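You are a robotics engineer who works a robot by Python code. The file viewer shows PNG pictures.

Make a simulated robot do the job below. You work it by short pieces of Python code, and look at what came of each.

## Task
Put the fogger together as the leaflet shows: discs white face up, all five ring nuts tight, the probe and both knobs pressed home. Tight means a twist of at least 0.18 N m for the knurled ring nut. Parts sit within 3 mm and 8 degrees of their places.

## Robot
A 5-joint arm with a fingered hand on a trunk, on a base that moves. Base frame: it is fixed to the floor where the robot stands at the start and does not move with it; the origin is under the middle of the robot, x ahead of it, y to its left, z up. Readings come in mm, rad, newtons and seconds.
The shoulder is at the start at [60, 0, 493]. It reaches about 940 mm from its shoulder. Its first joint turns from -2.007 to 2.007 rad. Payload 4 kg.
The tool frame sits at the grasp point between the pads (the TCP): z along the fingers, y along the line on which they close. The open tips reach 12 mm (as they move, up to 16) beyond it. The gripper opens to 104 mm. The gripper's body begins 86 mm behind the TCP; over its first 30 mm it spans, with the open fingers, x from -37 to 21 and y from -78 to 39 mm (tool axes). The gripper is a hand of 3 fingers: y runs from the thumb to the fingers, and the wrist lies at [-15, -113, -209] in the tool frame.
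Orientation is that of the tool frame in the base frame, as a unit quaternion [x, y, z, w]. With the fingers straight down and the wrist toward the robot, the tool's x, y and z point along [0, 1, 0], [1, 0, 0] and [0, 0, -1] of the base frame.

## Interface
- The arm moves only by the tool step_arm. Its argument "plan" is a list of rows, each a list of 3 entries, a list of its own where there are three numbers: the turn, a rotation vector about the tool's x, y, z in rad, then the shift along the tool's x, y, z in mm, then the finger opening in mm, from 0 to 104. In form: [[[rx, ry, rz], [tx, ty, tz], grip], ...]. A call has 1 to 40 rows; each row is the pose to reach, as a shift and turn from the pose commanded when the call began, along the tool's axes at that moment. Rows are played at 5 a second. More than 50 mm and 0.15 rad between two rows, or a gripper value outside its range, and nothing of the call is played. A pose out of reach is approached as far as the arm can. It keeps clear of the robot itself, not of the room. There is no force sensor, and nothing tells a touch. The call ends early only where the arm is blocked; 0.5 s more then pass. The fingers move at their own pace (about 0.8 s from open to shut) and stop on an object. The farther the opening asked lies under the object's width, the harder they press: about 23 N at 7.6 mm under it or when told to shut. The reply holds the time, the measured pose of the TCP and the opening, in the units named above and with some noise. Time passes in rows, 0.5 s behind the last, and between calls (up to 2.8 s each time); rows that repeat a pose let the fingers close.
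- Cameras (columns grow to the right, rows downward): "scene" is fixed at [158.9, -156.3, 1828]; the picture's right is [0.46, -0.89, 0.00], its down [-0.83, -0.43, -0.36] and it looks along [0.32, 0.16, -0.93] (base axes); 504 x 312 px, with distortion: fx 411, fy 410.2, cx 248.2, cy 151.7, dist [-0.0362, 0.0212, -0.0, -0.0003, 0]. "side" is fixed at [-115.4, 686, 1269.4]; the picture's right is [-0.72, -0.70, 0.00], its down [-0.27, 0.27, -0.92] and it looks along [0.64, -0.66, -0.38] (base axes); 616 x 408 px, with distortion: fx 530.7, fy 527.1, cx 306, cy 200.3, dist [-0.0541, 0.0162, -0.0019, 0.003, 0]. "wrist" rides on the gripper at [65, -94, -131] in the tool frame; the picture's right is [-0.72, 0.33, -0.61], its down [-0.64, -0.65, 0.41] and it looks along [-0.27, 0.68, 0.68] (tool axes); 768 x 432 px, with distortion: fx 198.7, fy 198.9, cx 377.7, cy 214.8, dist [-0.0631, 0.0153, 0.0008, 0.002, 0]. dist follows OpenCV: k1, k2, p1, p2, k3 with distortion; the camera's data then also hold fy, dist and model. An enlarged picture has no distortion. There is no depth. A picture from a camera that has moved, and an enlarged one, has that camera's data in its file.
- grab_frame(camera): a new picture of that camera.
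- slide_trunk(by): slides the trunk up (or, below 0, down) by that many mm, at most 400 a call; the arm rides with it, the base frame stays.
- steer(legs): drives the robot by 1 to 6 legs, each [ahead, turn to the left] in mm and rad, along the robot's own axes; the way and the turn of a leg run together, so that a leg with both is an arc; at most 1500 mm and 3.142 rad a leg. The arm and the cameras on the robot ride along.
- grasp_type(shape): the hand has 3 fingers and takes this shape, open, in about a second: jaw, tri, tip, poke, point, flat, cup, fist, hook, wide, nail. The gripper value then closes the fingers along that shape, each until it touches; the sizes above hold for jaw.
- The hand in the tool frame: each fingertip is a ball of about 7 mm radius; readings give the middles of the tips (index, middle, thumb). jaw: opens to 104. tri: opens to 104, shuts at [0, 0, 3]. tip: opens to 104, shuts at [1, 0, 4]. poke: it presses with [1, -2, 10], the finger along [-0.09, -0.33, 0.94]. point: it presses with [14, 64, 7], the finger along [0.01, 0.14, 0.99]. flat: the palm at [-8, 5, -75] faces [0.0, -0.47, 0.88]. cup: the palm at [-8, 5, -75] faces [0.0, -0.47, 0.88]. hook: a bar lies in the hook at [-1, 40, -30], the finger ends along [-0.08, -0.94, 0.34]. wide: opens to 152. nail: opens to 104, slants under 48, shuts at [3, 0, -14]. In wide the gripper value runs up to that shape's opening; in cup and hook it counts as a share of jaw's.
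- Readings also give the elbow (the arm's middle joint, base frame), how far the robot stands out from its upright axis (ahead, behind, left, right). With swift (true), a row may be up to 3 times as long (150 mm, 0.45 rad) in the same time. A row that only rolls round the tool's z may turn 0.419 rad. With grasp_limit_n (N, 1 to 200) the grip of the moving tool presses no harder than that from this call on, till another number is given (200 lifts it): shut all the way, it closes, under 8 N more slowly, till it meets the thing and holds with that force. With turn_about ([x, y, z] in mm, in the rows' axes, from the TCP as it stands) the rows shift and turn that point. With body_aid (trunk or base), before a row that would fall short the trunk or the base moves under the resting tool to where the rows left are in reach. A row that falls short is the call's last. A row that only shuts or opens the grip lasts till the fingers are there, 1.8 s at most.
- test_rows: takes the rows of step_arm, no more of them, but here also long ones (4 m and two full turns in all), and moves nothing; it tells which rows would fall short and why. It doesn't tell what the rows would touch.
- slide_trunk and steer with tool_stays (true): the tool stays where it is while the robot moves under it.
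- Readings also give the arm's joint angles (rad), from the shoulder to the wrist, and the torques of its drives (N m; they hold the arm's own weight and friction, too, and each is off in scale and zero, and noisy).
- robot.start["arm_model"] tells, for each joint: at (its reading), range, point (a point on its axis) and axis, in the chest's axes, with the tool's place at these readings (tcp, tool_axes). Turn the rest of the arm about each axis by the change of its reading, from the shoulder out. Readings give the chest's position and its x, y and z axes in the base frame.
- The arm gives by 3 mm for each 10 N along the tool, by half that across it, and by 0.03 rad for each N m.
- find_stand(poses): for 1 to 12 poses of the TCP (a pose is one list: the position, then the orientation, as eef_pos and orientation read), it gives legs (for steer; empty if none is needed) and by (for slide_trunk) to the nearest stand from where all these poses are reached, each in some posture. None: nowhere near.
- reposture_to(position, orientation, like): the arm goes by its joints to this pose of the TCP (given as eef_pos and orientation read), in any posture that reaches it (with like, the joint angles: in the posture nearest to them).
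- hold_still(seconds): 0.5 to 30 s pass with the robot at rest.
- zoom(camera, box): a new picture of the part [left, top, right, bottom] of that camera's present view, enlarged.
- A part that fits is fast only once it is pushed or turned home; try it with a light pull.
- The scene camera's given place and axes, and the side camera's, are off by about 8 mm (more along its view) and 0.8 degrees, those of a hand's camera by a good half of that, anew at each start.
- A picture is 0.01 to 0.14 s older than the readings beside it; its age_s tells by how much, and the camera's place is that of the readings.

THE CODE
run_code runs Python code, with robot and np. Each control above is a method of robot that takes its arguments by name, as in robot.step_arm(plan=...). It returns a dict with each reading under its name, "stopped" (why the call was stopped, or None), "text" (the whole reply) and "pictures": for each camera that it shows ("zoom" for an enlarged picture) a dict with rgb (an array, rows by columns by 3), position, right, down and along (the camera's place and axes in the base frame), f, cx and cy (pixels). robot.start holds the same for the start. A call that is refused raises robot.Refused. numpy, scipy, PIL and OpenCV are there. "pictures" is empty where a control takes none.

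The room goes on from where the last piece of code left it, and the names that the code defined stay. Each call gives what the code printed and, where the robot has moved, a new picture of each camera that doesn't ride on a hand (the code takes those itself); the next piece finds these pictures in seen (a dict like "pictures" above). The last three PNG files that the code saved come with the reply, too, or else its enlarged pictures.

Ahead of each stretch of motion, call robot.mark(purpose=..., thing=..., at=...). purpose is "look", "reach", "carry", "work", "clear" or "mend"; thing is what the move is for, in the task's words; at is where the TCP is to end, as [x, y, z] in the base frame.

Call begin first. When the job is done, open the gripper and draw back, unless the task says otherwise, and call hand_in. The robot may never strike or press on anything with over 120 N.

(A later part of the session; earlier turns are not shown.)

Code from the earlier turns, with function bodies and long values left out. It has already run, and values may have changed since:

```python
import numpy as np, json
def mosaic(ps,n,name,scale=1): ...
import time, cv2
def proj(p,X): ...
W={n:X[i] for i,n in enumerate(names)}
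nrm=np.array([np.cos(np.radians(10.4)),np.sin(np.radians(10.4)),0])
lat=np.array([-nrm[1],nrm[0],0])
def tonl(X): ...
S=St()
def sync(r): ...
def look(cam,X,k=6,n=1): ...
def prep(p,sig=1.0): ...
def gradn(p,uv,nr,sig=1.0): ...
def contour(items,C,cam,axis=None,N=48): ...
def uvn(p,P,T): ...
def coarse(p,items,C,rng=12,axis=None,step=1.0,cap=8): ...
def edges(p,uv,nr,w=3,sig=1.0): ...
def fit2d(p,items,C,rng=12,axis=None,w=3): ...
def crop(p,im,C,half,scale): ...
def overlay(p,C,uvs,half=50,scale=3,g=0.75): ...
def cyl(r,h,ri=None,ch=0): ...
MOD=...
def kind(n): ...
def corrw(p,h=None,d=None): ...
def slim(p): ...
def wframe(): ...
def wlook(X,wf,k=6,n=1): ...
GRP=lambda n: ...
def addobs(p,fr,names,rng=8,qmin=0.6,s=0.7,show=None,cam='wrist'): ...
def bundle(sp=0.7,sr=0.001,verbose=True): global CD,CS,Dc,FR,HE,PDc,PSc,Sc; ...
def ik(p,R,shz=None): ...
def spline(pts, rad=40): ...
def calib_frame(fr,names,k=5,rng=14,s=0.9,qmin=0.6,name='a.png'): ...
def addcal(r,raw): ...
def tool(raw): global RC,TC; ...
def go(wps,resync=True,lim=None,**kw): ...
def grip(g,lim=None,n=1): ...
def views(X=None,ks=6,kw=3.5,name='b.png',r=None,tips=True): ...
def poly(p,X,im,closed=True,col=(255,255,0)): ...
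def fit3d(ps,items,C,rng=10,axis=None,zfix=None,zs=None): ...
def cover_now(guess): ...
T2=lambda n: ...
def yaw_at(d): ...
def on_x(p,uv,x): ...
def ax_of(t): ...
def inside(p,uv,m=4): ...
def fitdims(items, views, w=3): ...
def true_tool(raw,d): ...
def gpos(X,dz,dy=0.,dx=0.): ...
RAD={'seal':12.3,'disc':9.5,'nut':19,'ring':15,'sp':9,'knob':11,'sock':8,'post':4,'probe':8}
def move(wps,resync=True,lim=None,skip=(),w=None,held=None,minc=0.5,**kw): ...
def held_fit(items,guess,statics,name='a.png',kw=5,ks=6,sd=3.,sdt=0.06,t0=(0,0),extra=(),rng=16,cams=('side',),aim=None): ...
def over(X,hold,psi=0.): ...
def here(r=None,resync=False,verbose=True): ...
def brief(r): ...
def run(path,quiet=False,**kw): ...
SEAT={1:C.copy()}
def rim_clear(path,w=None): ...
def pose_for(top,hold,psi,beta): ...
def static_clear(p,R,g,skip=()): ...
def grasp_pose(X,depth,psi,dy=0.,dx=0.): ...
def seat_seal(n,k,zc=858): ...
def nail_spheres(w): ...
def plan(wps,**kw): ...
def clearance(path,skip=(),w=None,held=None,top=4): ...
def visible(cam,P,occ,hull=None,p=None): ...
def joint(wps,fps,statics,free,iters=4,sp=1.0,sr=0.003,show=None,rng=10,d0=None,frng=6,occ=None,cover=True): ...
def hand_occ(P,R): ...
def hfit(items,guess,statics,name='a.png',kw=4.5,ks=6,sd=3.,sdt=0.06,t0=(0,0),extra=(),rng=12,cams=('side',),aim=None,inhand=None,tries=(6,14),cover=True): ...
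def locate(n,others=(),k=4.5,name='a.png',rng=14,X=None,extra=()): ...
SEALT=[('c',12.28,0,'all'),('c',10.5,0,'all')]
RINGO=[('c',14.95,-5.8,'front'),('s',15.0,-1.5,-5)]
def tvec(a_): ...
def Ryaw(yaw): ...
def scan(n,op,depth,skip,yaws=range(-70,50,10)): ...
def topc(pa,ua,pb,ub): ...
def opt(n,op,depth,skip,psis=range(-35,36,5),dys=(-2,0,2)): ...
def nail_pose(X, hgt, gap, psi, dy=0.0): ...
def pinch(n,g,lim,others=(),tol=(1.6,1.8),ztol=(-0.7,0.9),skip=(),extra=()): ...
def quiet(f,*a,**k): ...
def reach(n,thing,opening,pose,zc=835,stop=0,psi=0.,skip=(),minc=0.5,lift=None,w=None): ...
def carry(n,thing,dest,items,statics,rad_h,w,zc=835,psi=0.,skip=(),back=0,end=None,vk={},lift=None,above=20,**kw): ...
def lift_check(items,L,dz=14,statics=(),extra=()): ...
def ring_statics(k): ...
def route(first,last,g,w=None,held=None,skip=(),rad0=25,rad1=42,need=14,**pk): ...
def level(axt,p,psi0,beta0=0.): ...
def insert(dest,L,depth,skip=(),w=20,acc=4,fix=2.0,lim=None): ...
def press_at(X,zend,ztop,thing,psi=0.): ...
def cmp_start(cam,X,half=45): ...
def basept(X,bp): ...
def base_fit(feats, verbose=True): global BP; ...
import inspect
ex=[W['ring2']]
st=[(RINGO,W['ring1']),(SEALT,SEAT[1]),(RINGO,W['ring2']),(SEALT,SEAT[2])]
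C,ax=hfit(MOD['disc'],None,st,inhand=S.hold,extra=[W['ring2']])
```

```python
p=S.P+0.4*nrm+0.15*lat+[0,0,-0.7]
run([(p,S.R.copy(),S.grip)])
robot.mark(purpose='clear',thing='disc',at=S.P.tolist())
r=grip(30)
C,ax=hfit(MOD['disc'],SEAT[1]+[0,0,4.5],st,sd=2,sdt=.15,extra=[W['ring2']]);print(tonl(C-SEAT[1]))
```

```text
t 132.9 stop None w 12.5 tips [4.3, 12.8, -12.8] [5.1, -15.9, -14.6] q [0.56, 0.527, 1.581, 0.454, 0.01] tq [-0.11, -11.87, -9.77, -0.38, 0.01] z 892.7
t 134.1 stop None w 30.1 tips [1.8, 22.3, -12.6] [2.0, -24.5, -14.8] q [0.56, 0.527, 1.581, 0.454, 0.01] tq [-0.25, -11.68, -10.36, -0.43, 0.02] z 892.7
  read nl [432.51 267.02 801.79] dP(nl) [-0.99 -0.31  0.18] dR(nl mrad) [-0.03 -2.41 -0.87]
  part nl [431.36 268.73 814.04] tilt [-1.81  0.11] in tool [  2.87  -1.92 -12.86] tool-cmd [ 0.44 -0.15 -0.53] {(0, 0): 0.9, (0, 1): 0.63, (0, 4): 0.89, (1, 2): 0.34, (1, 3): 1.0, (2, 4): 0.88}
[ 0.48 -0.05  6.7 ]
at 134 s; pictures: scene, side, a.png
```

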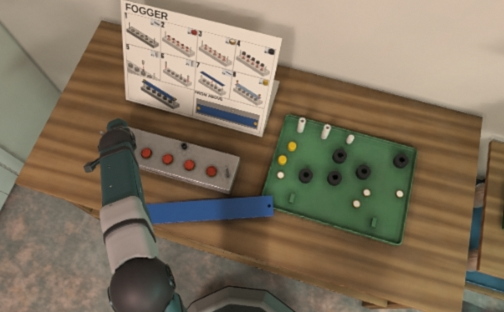

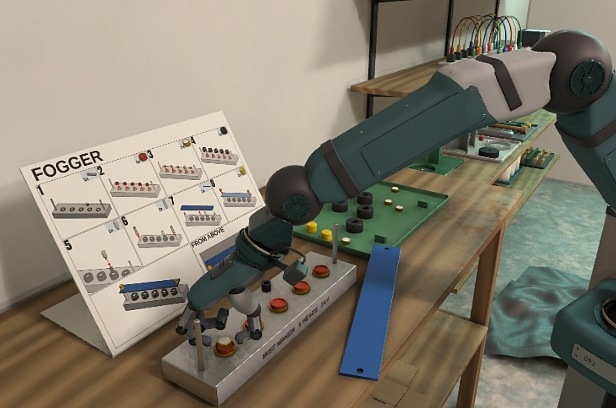

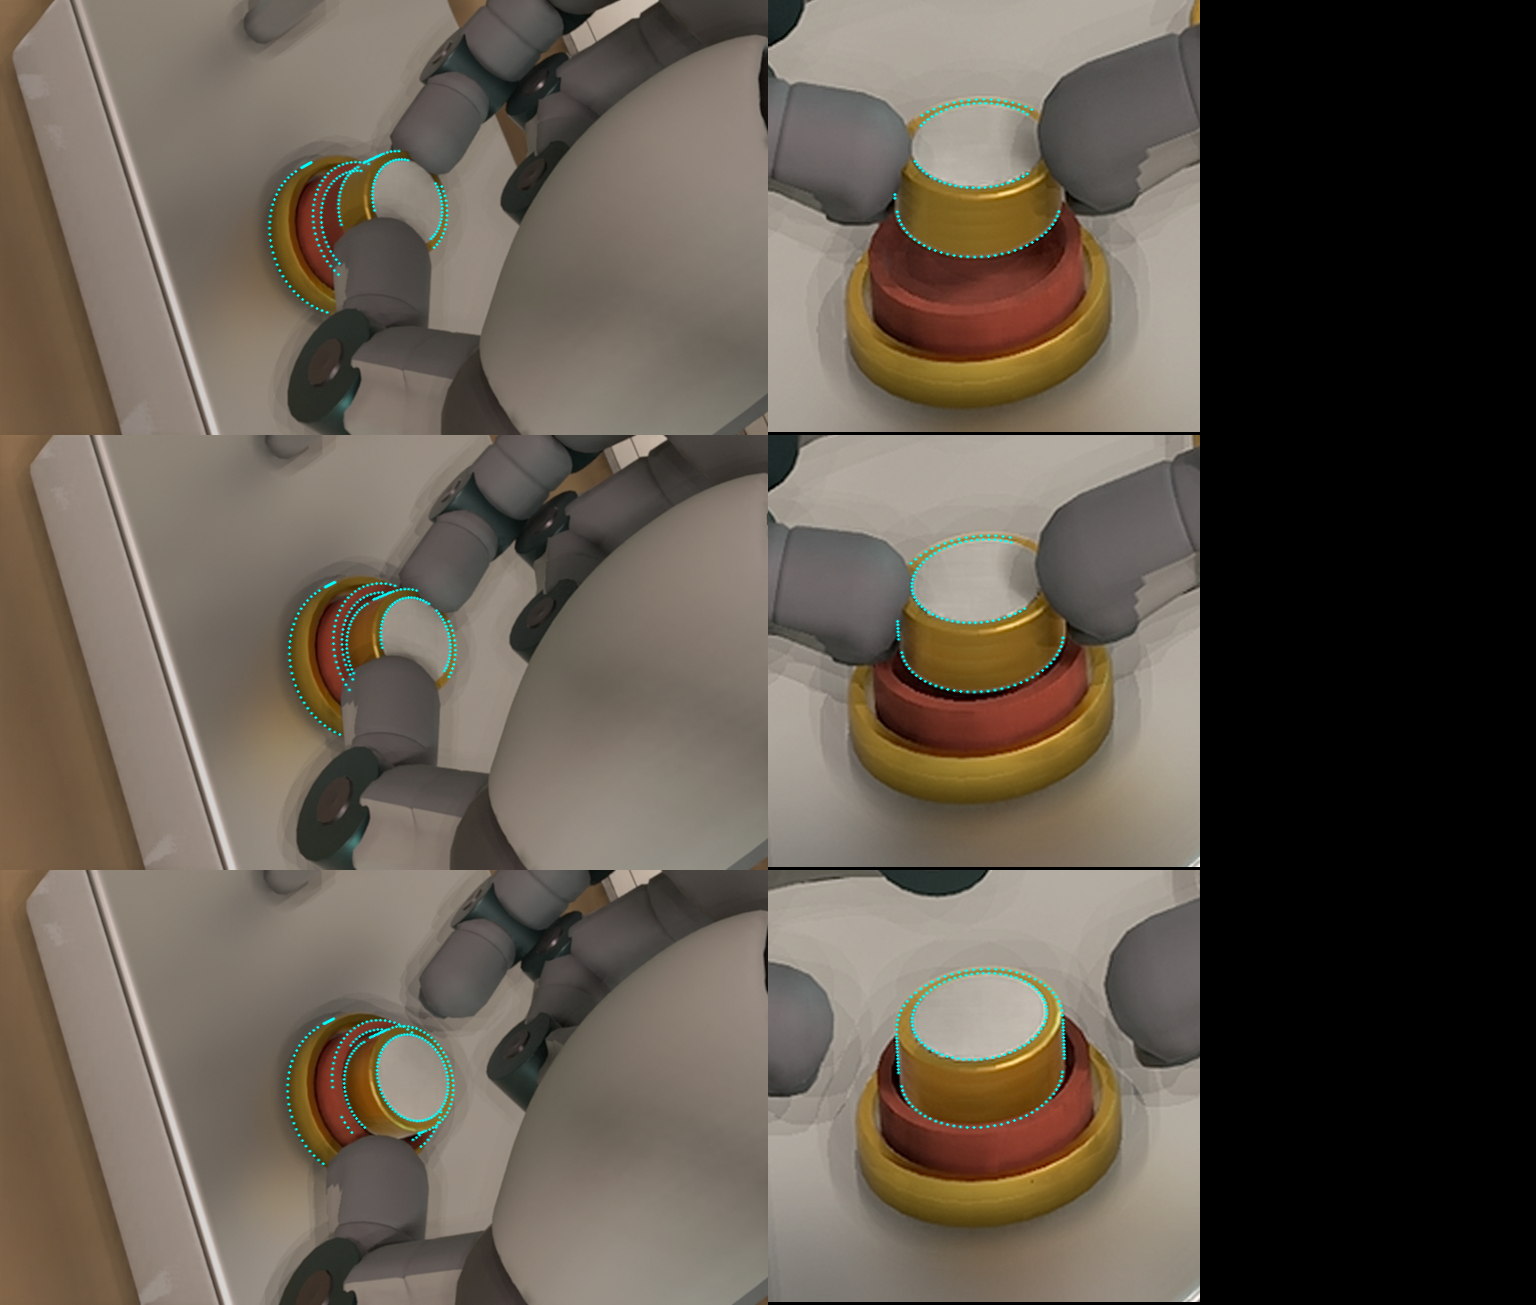

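```python
DISCT=[('c',7.67,0,'all'),('c',9.45,-0.8,'back'),('s',9.5,-1.5,-4)]
SEALO=[('c',12.28,0,'front'),('s',12.25,-0.5,-3.5)]
RAD['d']=9.5
st=[(RINGO,W['ring1']),(SEALO,SEAT[1]),(RINGO,W['ring2']),(SEALT,SEAT[2])]
C,ax=hfit(DISCT,SEAT[1]+[0,0,5.5],st,sd=3,sdt=.15,extra=[W['ring2']],cams=('side','scene'));print(tonl(C-SEAT[1]))
```

```text
part nl [431.34 268.76 814.05] tilt [-1.88  0.12] in tool [  2.85  -1.89 -12.83] tool-cmd [ 0.38 -0.12 -0.49] {(0, 0): 0.77, (0, 1): 0.53, (0, 4): 0.99, (1, 2): 0.34, (1, 3): 1.0, (2, 4): 0.94}
[ 0.46 -0.02  6.71]
at 134 s; pictures: a.png
```

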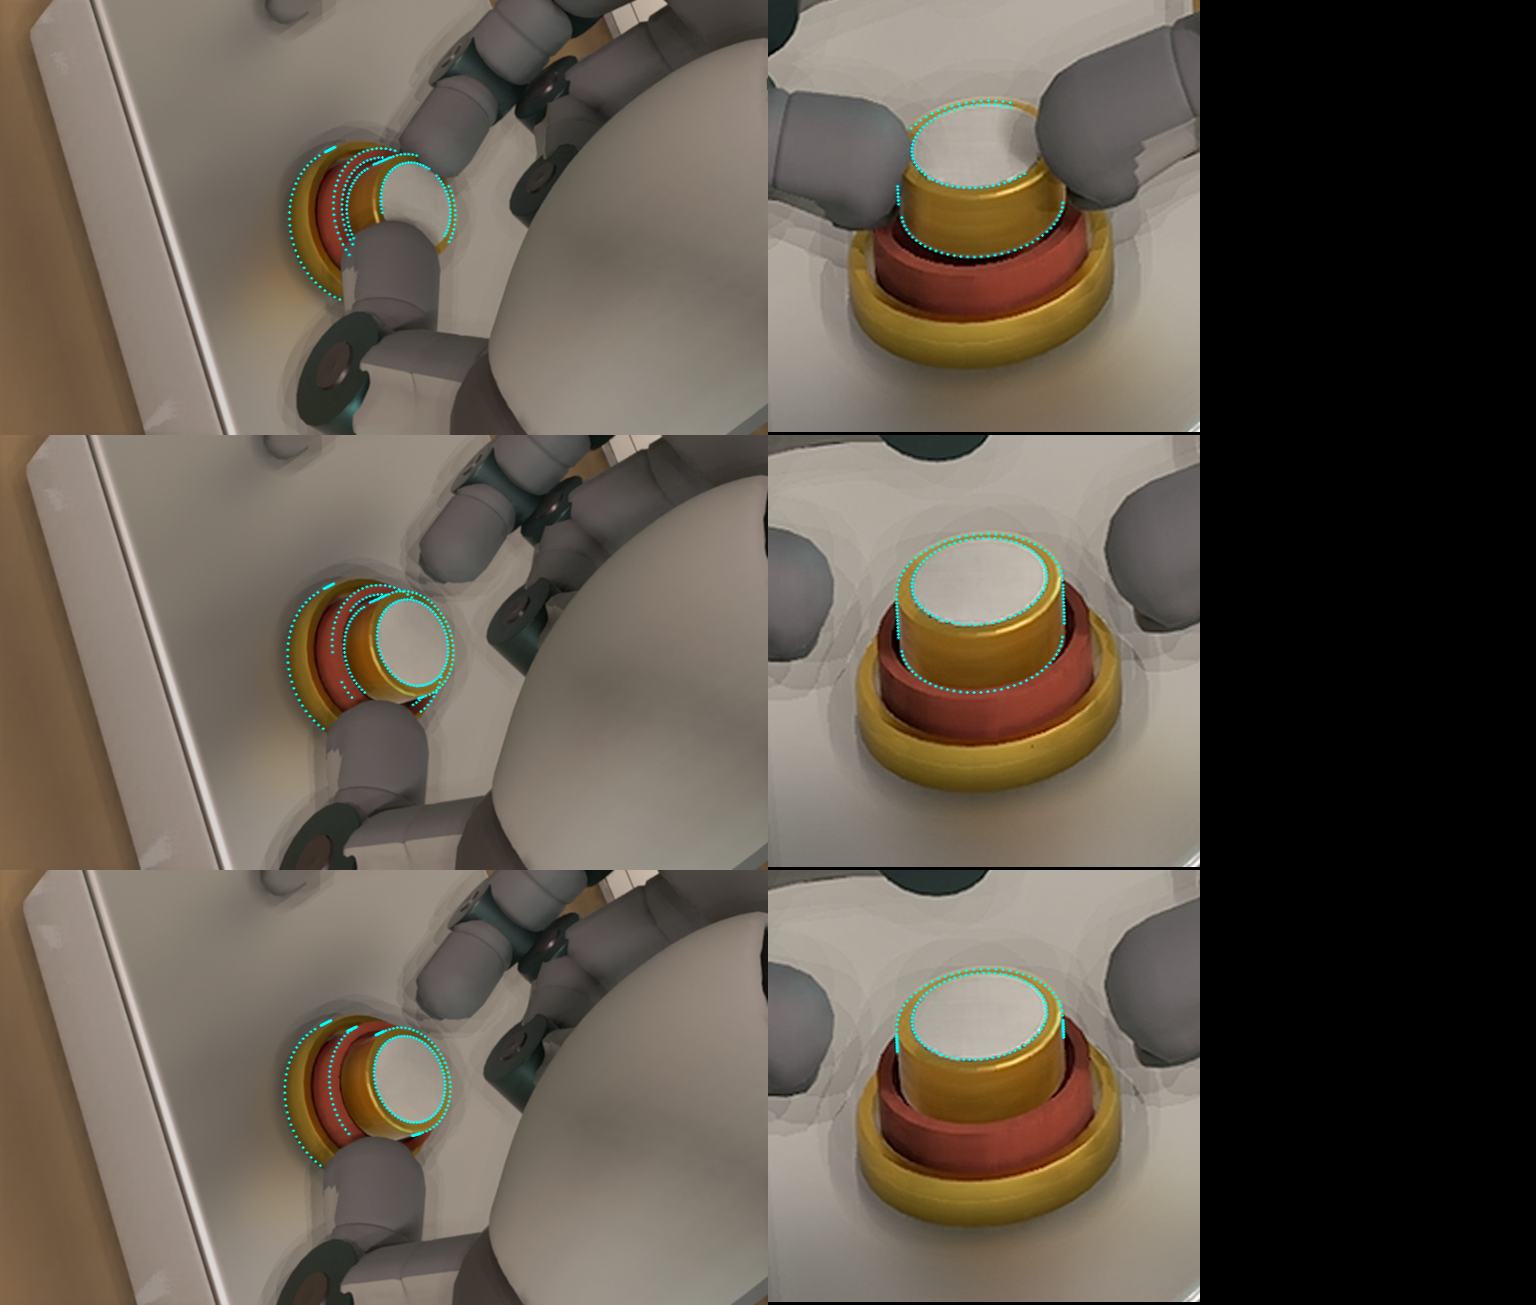

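```python
ims=[]
for k in (3,4):
    p=look('side',SEAT[k],6,6)
    uv=proj(p,SEAT[k][None])[0]
    im=p['rgb'].astype(float);x0,y0=int(uv[0])-80,int(uv[1])-60
    c=im[y0:y0+130,x0:x0+160];c=np.clip((c/160)**0.8*255,0,255).astype(np.uint8);c=cv2.resize(c,None,fx=4.5,fy=4.5,interpolation=cv2.INTER_CUBIC)
    c2=c.copy()
    t=np.linspace(0,2*np.pi,60)
    for rr,dz,col in((10.5,0,(0,255,255)),(10.5,-2,(0,255,0)),(10.5,-4,(255,255,0))):
        P=SEAT[k]+np.c_[rr*np.cos(t),rr*np.sin(t),np.full(60,dz)]
        for a in proj(p,P): cv2.circle(c2,(int(((a[0]-x0+.5)*4.5-.5)),int(((a[1]-y0+.5)*4.5-.5))),1,col,-1)
    ims+=[c,c2]
mosaic(ims,2,'b.png')
```

```text
at 134 s; pictures: b.png
```

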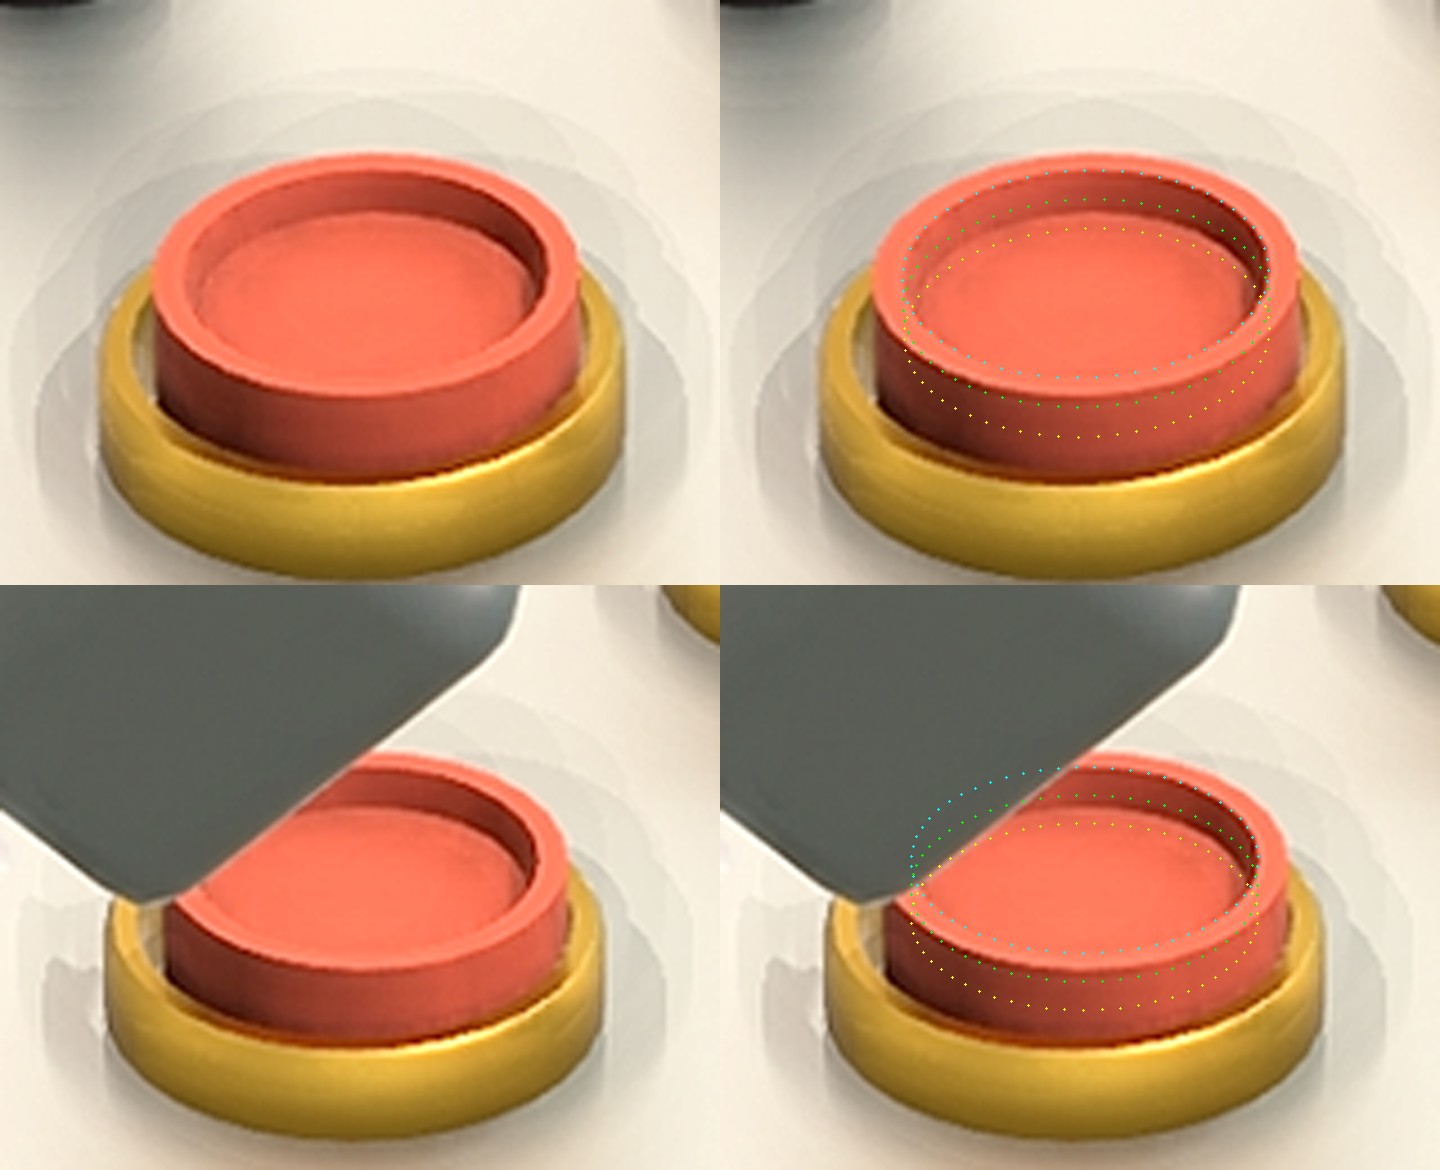

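```python
W['d1']=C.copy();DISC={1:C.copy()}
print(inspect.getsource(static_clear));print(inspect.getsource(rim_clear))
for ps in (-25,-20,-17,-12,-8,0):
  for dy in(0,-1,-2):
    p,R=nail_pose(W['disc1'],8.5,0.6,np.radians(ps),dy);print(ps,dy,static_clear(p,R,26,('disc1',)),rim_clear(p,R,26))
```

```text
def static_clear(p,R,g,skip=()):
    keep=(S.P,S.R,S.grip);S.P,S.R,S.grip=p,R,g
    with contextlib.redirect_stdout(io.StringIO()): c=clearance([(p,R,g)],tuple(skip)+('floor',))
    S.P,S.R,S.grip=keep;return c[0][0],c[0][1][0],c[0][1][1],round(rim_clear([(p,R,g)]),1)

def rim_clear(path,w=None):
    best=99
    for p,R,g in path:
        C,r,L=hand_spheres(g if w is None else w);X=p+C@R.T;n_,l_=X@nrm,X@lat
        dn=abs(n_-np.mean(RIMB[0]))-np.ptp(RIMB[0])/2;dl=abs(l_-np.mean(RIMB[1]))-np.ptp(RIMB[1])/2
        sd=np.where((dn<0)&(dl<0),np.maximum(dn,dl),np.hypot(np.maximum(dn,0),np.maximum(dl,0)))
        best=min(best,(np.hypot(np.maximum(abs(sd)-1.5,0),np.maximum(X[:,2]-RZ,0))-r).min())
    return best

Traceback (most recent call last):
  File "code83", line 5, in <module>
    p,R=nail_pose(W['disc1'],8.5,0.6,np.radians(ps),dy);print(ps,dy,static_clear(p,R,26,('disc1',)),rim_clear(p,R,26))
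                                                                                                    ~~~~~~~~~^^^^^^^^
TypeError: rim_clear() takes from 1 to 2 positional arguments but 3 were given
at 134 s; pictures: none, as the robot has not moved
```

```python
for ps in (-25,-20,-17,-12,-8,0):
  print(ps,[static_clear(*nail_pose(W['disc1'],8.5,0.6,np.radians(ps),dy),25,('disc1',)) for dy in(0,-1,-2)])
```

```text
-25 [('nut1', 3.5, 'middle', np.float64(2.0)), ('nut1', 4.0, 'middle', np.float64(1.6)), ('nut1', 4.5, 'middle', np.float64(1.3))]
-20 [('knob2', 6.8, 'index', np.float64(3.9)), ('knob2', 6.7, 'index', np.float64(3.6)), ('knob2', 6.8, 'index', np.float64(3.3))]
-17 [('knob2', 4.5, 'index', np.float64(5.3)), ('knob2', 4.5, 'index', np.float64(4.9)), ('knob2', 4.6, 'index', np.float64(4.6))]
-12 [('knob2', 0.7, 'index', np.float64(7.8)), ('knob2', 0.9, 'index', np.float64(7.5)), ('knob2', 1.1, 'index', np.float64(7.3))]
-8 [('knob2', -2.2, 'index', np.float64(10.0)), ('knob2', -1.9, 'index', np.float64(9.8)), ('knob2', -1.6, 'index', np.float64(9.6))]
0 [('knob2', -7.5, 'index', np.float64(14.7)), ('knob2', -6.9, 'index', np.float64(14.7)), ('knob2', -6.2, 'index', np.float64(14.6))]
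at 134 s; pictures: none, as the robot has not moved
```

```python
ps=np.radians(-17)
r=reach('disc1','disc',25,nail_pose(W['disc1'],8.5,0.6,ps,-1),zc=835,stop=16,psi=ps,skip=('s1','d1','ring1'))
P,R=locate('disc1',['knob2','knob1','nut1'],extra=[W['knob1']])
```

```text
at grasp ('knob2', 4.5, 'index', np.float64(4.9)) via [array([520., -25., 835.])]
  clearance [('knob2', (9.1, 'index', 15)), ('base', (10.5, 'index', 0)), ('nut1', (15.5, 'middle', 15)), ('postL', (15.6, 'palm', 0))]
t 137.6 stop None w 25.2 tips [2.2, 20.4, -13.4] [2.4, -20.3, -14.6] q [1.323, 0.295, 2.087, 0.082, 0.37] tq [0.2, -8.57, -8.67, -0.55, -0.01] z 892.7
  read nl [ 483.75 -157.08  774.73] dP(nl) [ 0.81 -0.62 -0.05] dR(nl mrad) [-3.18  2.55  2.2 ]
  seen: tool-cmd [ 0.92 -0.56 -0.11] disc1 in tool [-0.78 -0.36  1.48] [0.82, 1.0, 0.91, 0.97]
at 138 s; pictures: scene, side, a.png
```

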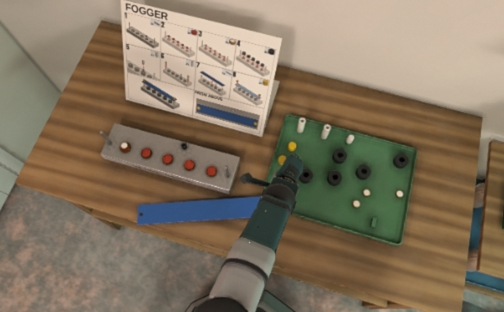

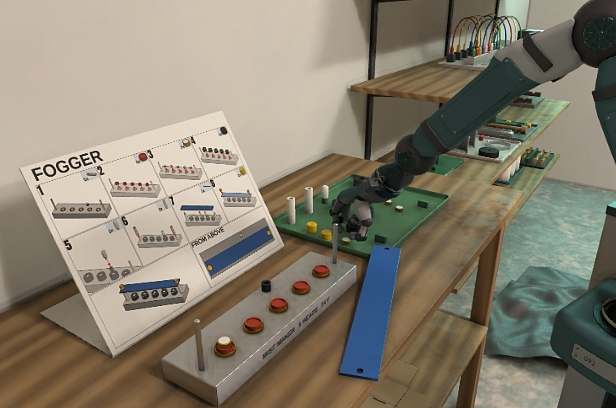

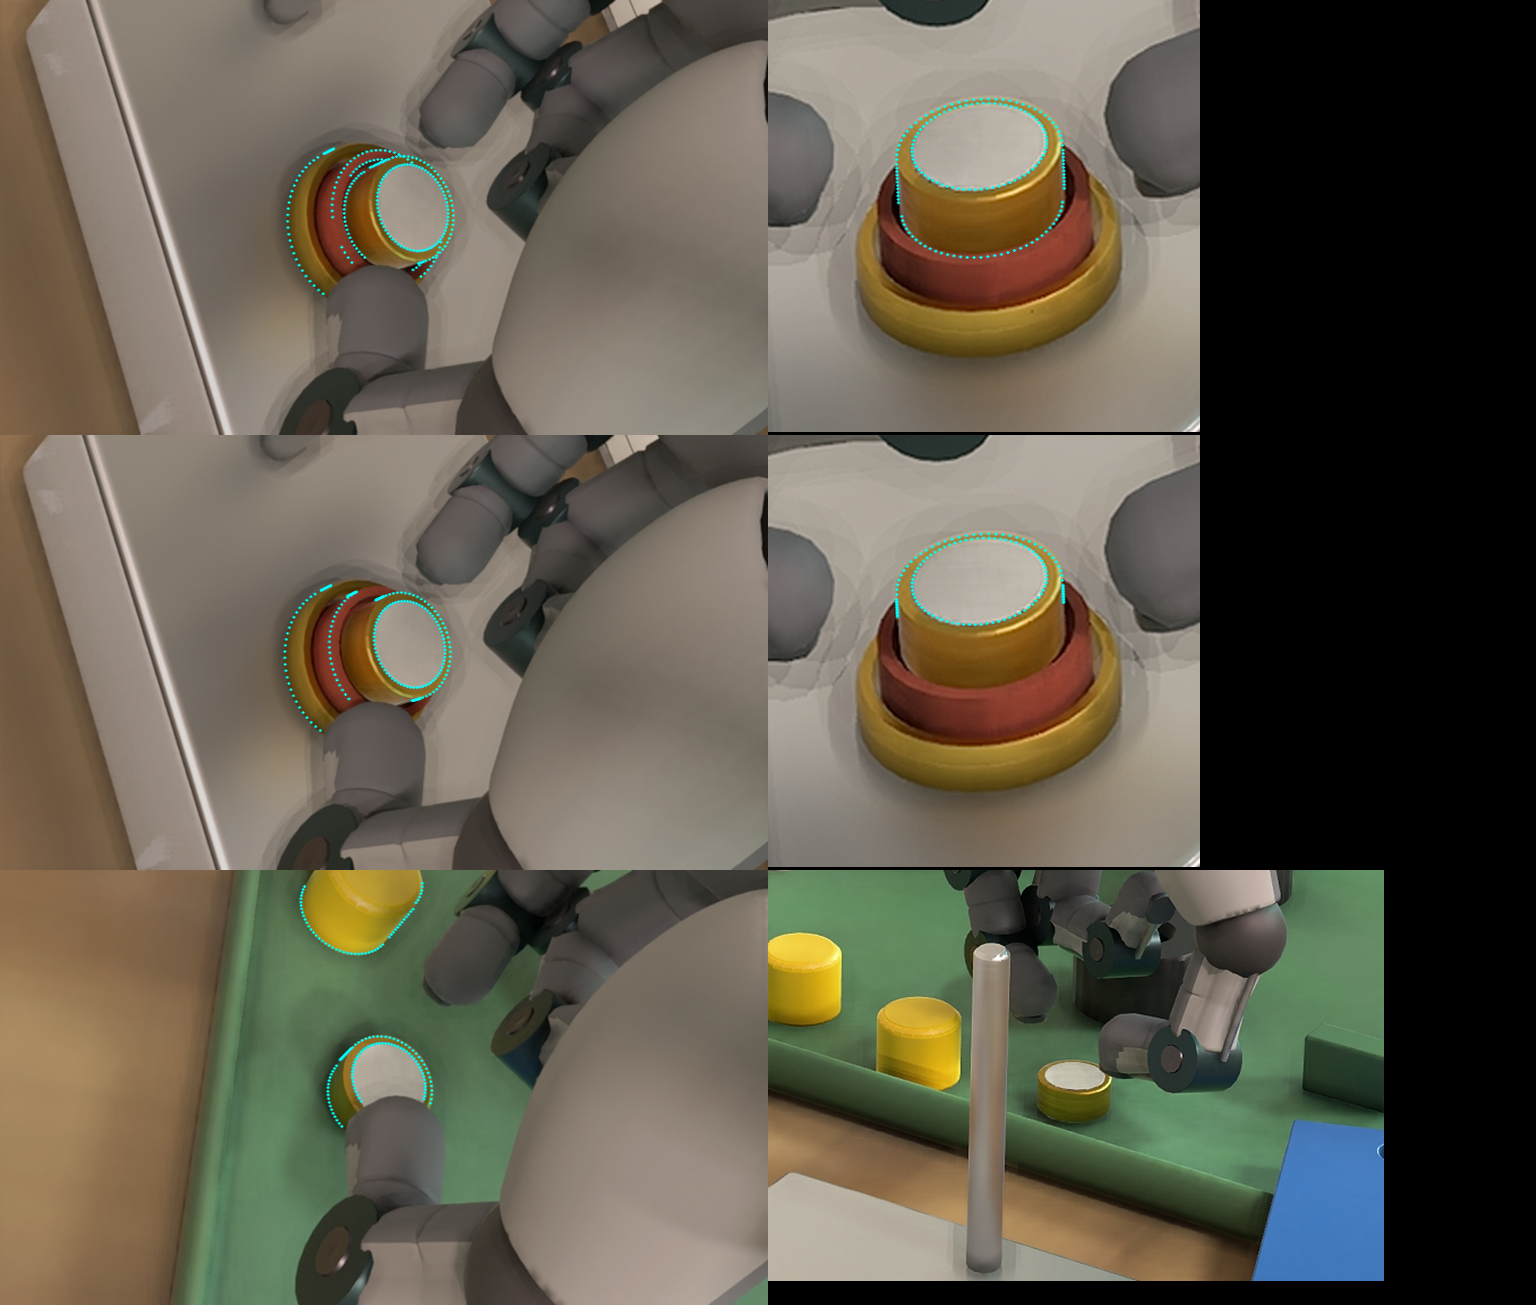

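```python
r=pinch('disc1',0,5,['knob2','knob1','nut1'],extra=[W['knob1']])
st=[(MOD[kind(m)],W[m]) for m in ['knob2','knob1','nut1']]
hfit(MOD['disc'],W['disc1'],st,sd=2,extra=[W['knob1']])
```

```text
seen: tool-cmd [ 0.92 -0.56 -0.11] disc1 in tool [-0.78 -0.36  1.49] [0.82, 0.98, 0.91, 0.97]
  clearance [('knob2', (4.5, 'index', 1)), ('nut1', (9.8, 'middle', 2)), ('coverE0', (14.8, 'thumb', 2)), ('cover0', (22.4, 'thumb', 2))]
t 138.4 stop None w 25.2 tips [2.2, 20.4, -13.4] [2.4, -20.3, -14.6] q [1.323, 0.325, 2.103, 0.037, 0.37] tq [-0.46, -8.98, -8.71, -0.53, 0.05] z 892.7
  read nl [ 483.98 -156.41  759.65] dP(nl) [1.04 0.05 0.87] dR(nl mrad) [-1.63  3.4   2.09]
  seen: tool-cmd [-0.35 -0.26 -0.43] disc1 in tool [  3.16   0.89 -14.36] [0.85, 0.94, 0.9, 0.98]
t 139.5 stop None w 14.9 tips [3.1, 13.9, -13.6] [3.0, -15.9, -15.1] q [1.323, 0.323, 2.103, 0.037, 0.37] tq [-0.17, -8.88, -8.74, -0.5, 0.03] z 892.7
  read nl [ 483.89 -156.39  759.81] dP(nl) [1.29 0.33 1.46] dR(nl mrad) [-1.74  3.2   2.06]
  part nl [ 481.16 -156.21  773.55] tilt [-1.33  1.06] in tool [  3.45  -1.91 -14.93] tool-cmd [ 0.33 -0.15 -0.13] {(0, 0): 1.0, (0, 3): 1.0, (1, 0): 0.91, (1, 1): 0.96, (2, 3): 0.92}
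at 140 s; pictures: scene, side, a.png
```

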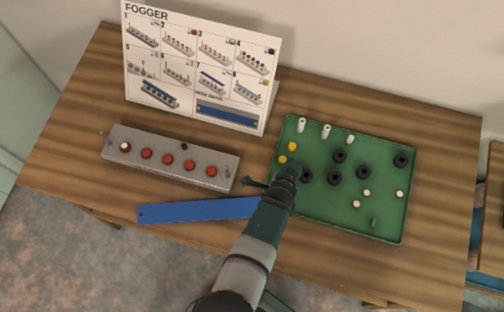

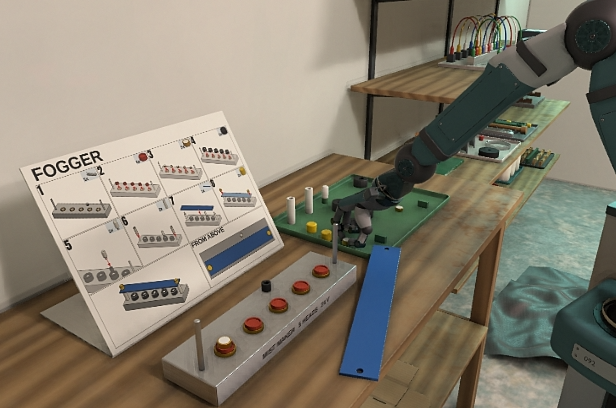

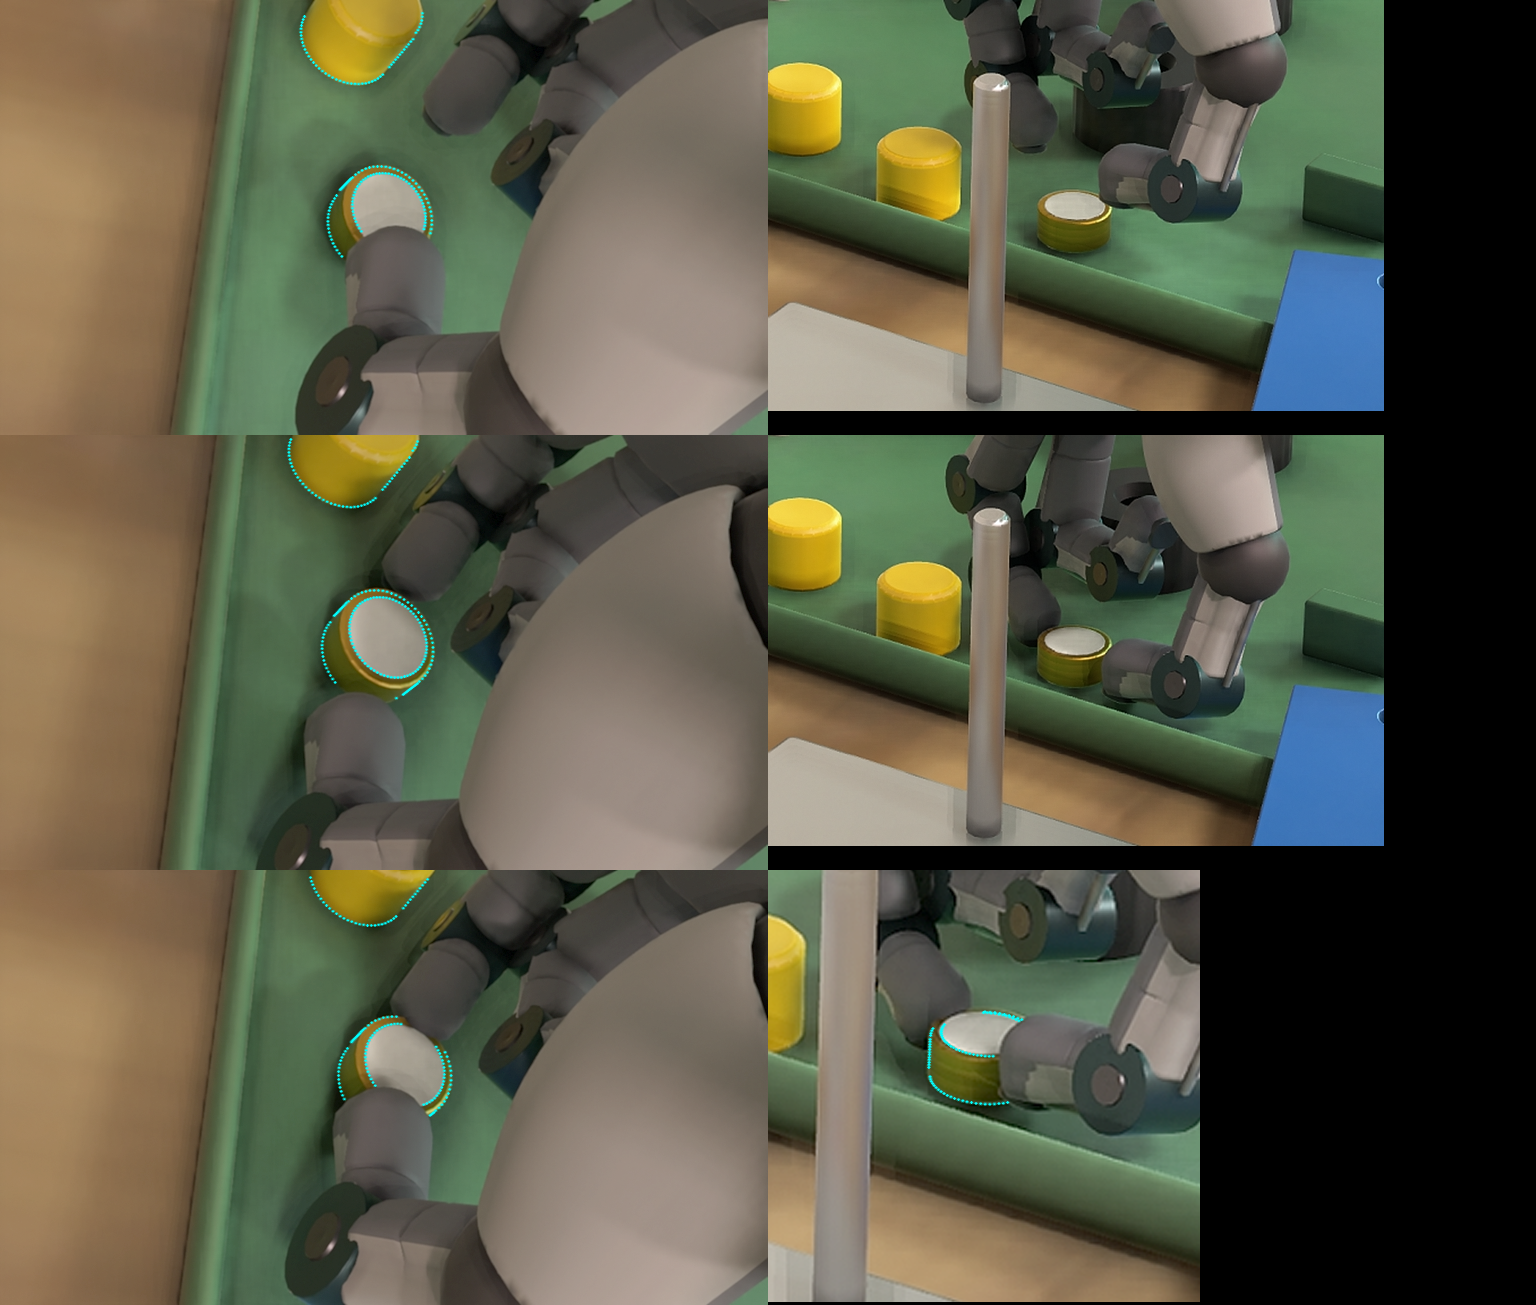

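```python
def statics_at(k):
    st=[(RINGO,W['ring%d'%k]),(SEALO,SEAT[k])];ex=[]
    j=k-1
    if j>=1:
        st+=[(RINGO,W['ring%d'%j]),(DISCT,DISC[j])];ex=[W['ring%d'%j]]
    return st,ex
robot.mark(purpose='carry',thing='disc',at=(SEAT[2]+[0,0,-6]).tolist())
st=[(MOD[kind(m)],W[m]) for m in ['knob2','knob1']]
lift_check(MOD['disc'],8.5,statics=st,extra=[W['knob1']])
st,ex=statics_at(2)
C,ax=carry('disc1','disc',SEAT[2]+[0,0,8.5+7],MOD['disc'],st,(9.5,8.5),15,zc=835,psi=ps,skip=('s2','ring2'),extra=ex,end=8)
print(tonl(SEAT[2]))
```

```text
t 140.5 stop None w 13.7 tips [3.1, 13.9, -13.6] [3.0, -15.9, -15.1] q [1.323, 0.295, 2.094, 0.075, 0.37] tq [-0.21, -8.54, -9.21, -0.43, 0.02] z 892.7
  part nl [ 481.47 -156.67  785.94] tilt [-1.76  2.99] in tool [  2.96  -1.05 -13.18] tool-cmd [-0.29 -0.16  0.14] {(0, 0): 1.0, (0, 2): 0.83, (1, 0): 0.92, (1, 1): 0.98, (2, 2): 0.96}
  clearance [('knob2', (9.3, 'index', 0)), ('nut1', (14.3, 'middle', 0)), ('base', (16.7, 'held', 14)), ('postR', (18.3, 'thumb', 6))]
t 144.0 stop None w 13.8 tips [2.4, 13.0, -14.9] [3.0, -15.9, -15.1] q [0.656, 0.367, 1.854, 0.244, 0.379] tq [-0.44, -9.6, -10.2, -0.52, 0.04] z 892.7
  read nl [431.78 208.21 811.51] dP(nl) [-0.07  0.89  2.1 ] dR(nl mrad) [-0.14  5.46 -3.57]
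  part nl [428.7  208.7  823.56] tilt [-10.33  -6.05] in tool [  4.18  -3.16 -12.84] tool-cmd [0.14 1.19 0.67] {(0, 0): 0.31, (0, 1): 0.55, (0, 2): 0.81, (0, 4): 0.77, (1, 1): 0.47, (1, 2): 0.78, (1, 3): 1.0, (1, 4): 0.67, (2, 4): 0.96}
[430.88 206.88 807.42]
at 144 s; pictures: scene, side, a.png
```

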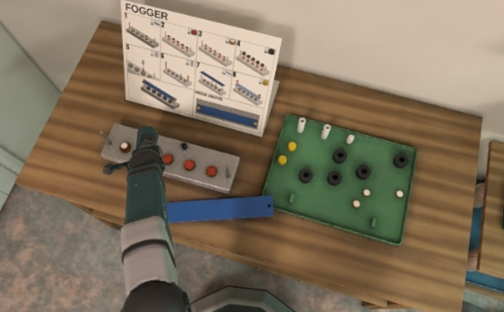

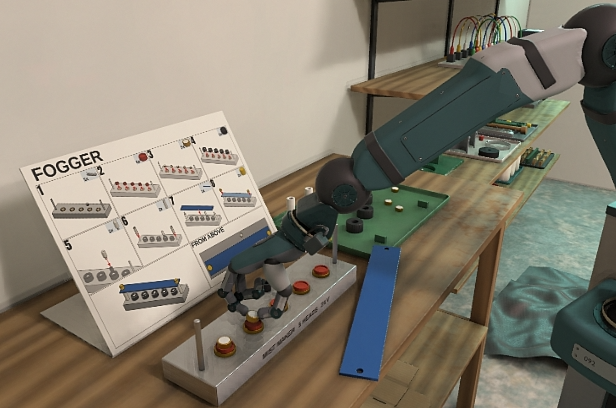

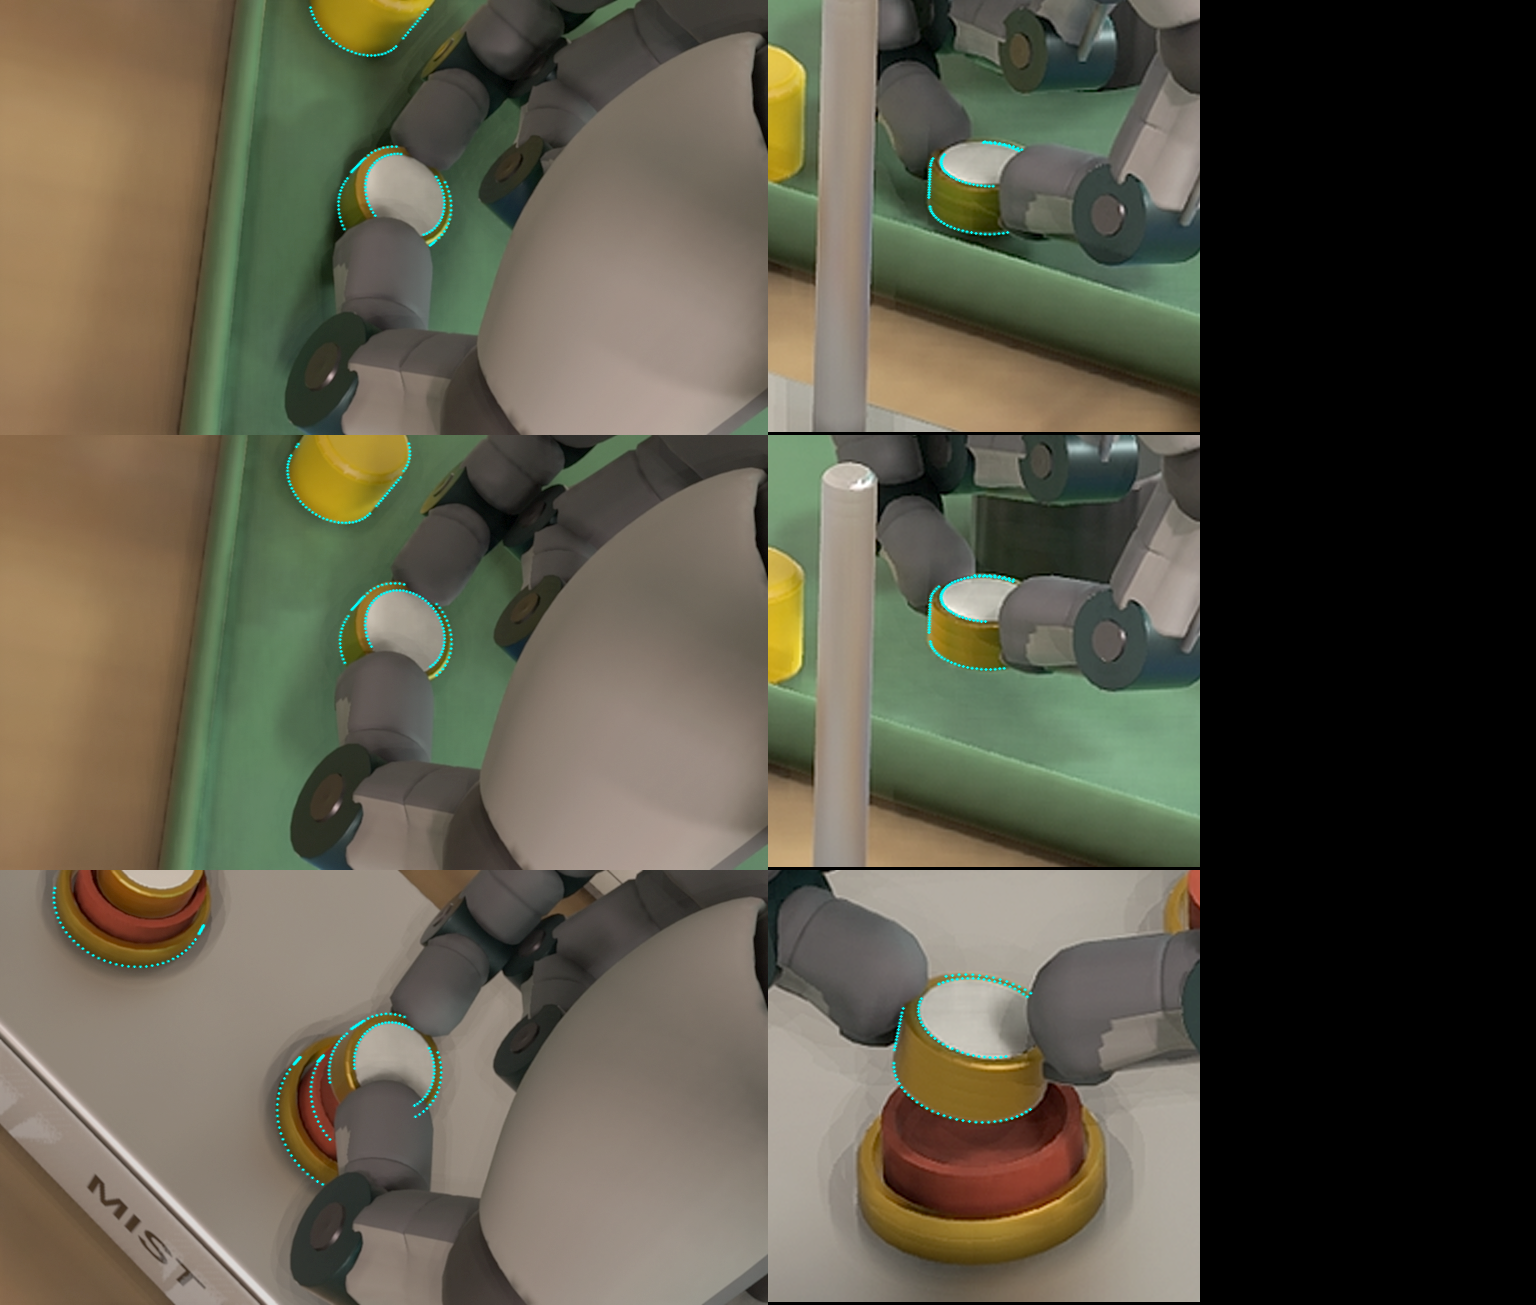

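```python
r=insert(SEAT[2],8.5,0.3,skip=('s2','ring2'),w=14)
C,ax=hfit(MOD['disc'],None,st,inhand=S.hold,extra=ex,sdt=.15);print(tonl(C-8.5*ax-SEAT[2]))
```

```text
levelled psi,beta [-18.27  11.67]
  clearance [('base', (7.9, 'index', 8)), ('ring3', (33.4, 'middle', 8)), ('s3', (33.4, 'middle', 8)), ('ring1', (41.2, 'index', 8))]
t 146.2 stop None w 13.8 tips [2.4, 13.0, -14.9] [3.0, -15.9, -15.1] q [0.661, 0.454, 1.679, 0.536, 0.391] tq [-0.59, -11.08, -9.35, -0.38, 0.02] z 892.7
  read nl [431.39 205.32 802.52] dP(nl) [-0.26  0.11  0.65] dR(nl mrad) [ 1.46 -2.92  0.48]
  part nl [430.65 207.   815.15] tilt [-1.42 -1.19] in tool [  4.41  -3.56 -13.24] tool-cmd [ 0.21  0.05 -0.96] {(0, 0): 0.31, (0, 1): 0.49, (0, 2): 0.9, (0, 4): 0.93, (1, 2): 0.85, (1, 3): 0.96, (2, 4): 0.83}
[-0.02  0.3  -0.77]
at 146 s; pictures: scene, side, a.png
```

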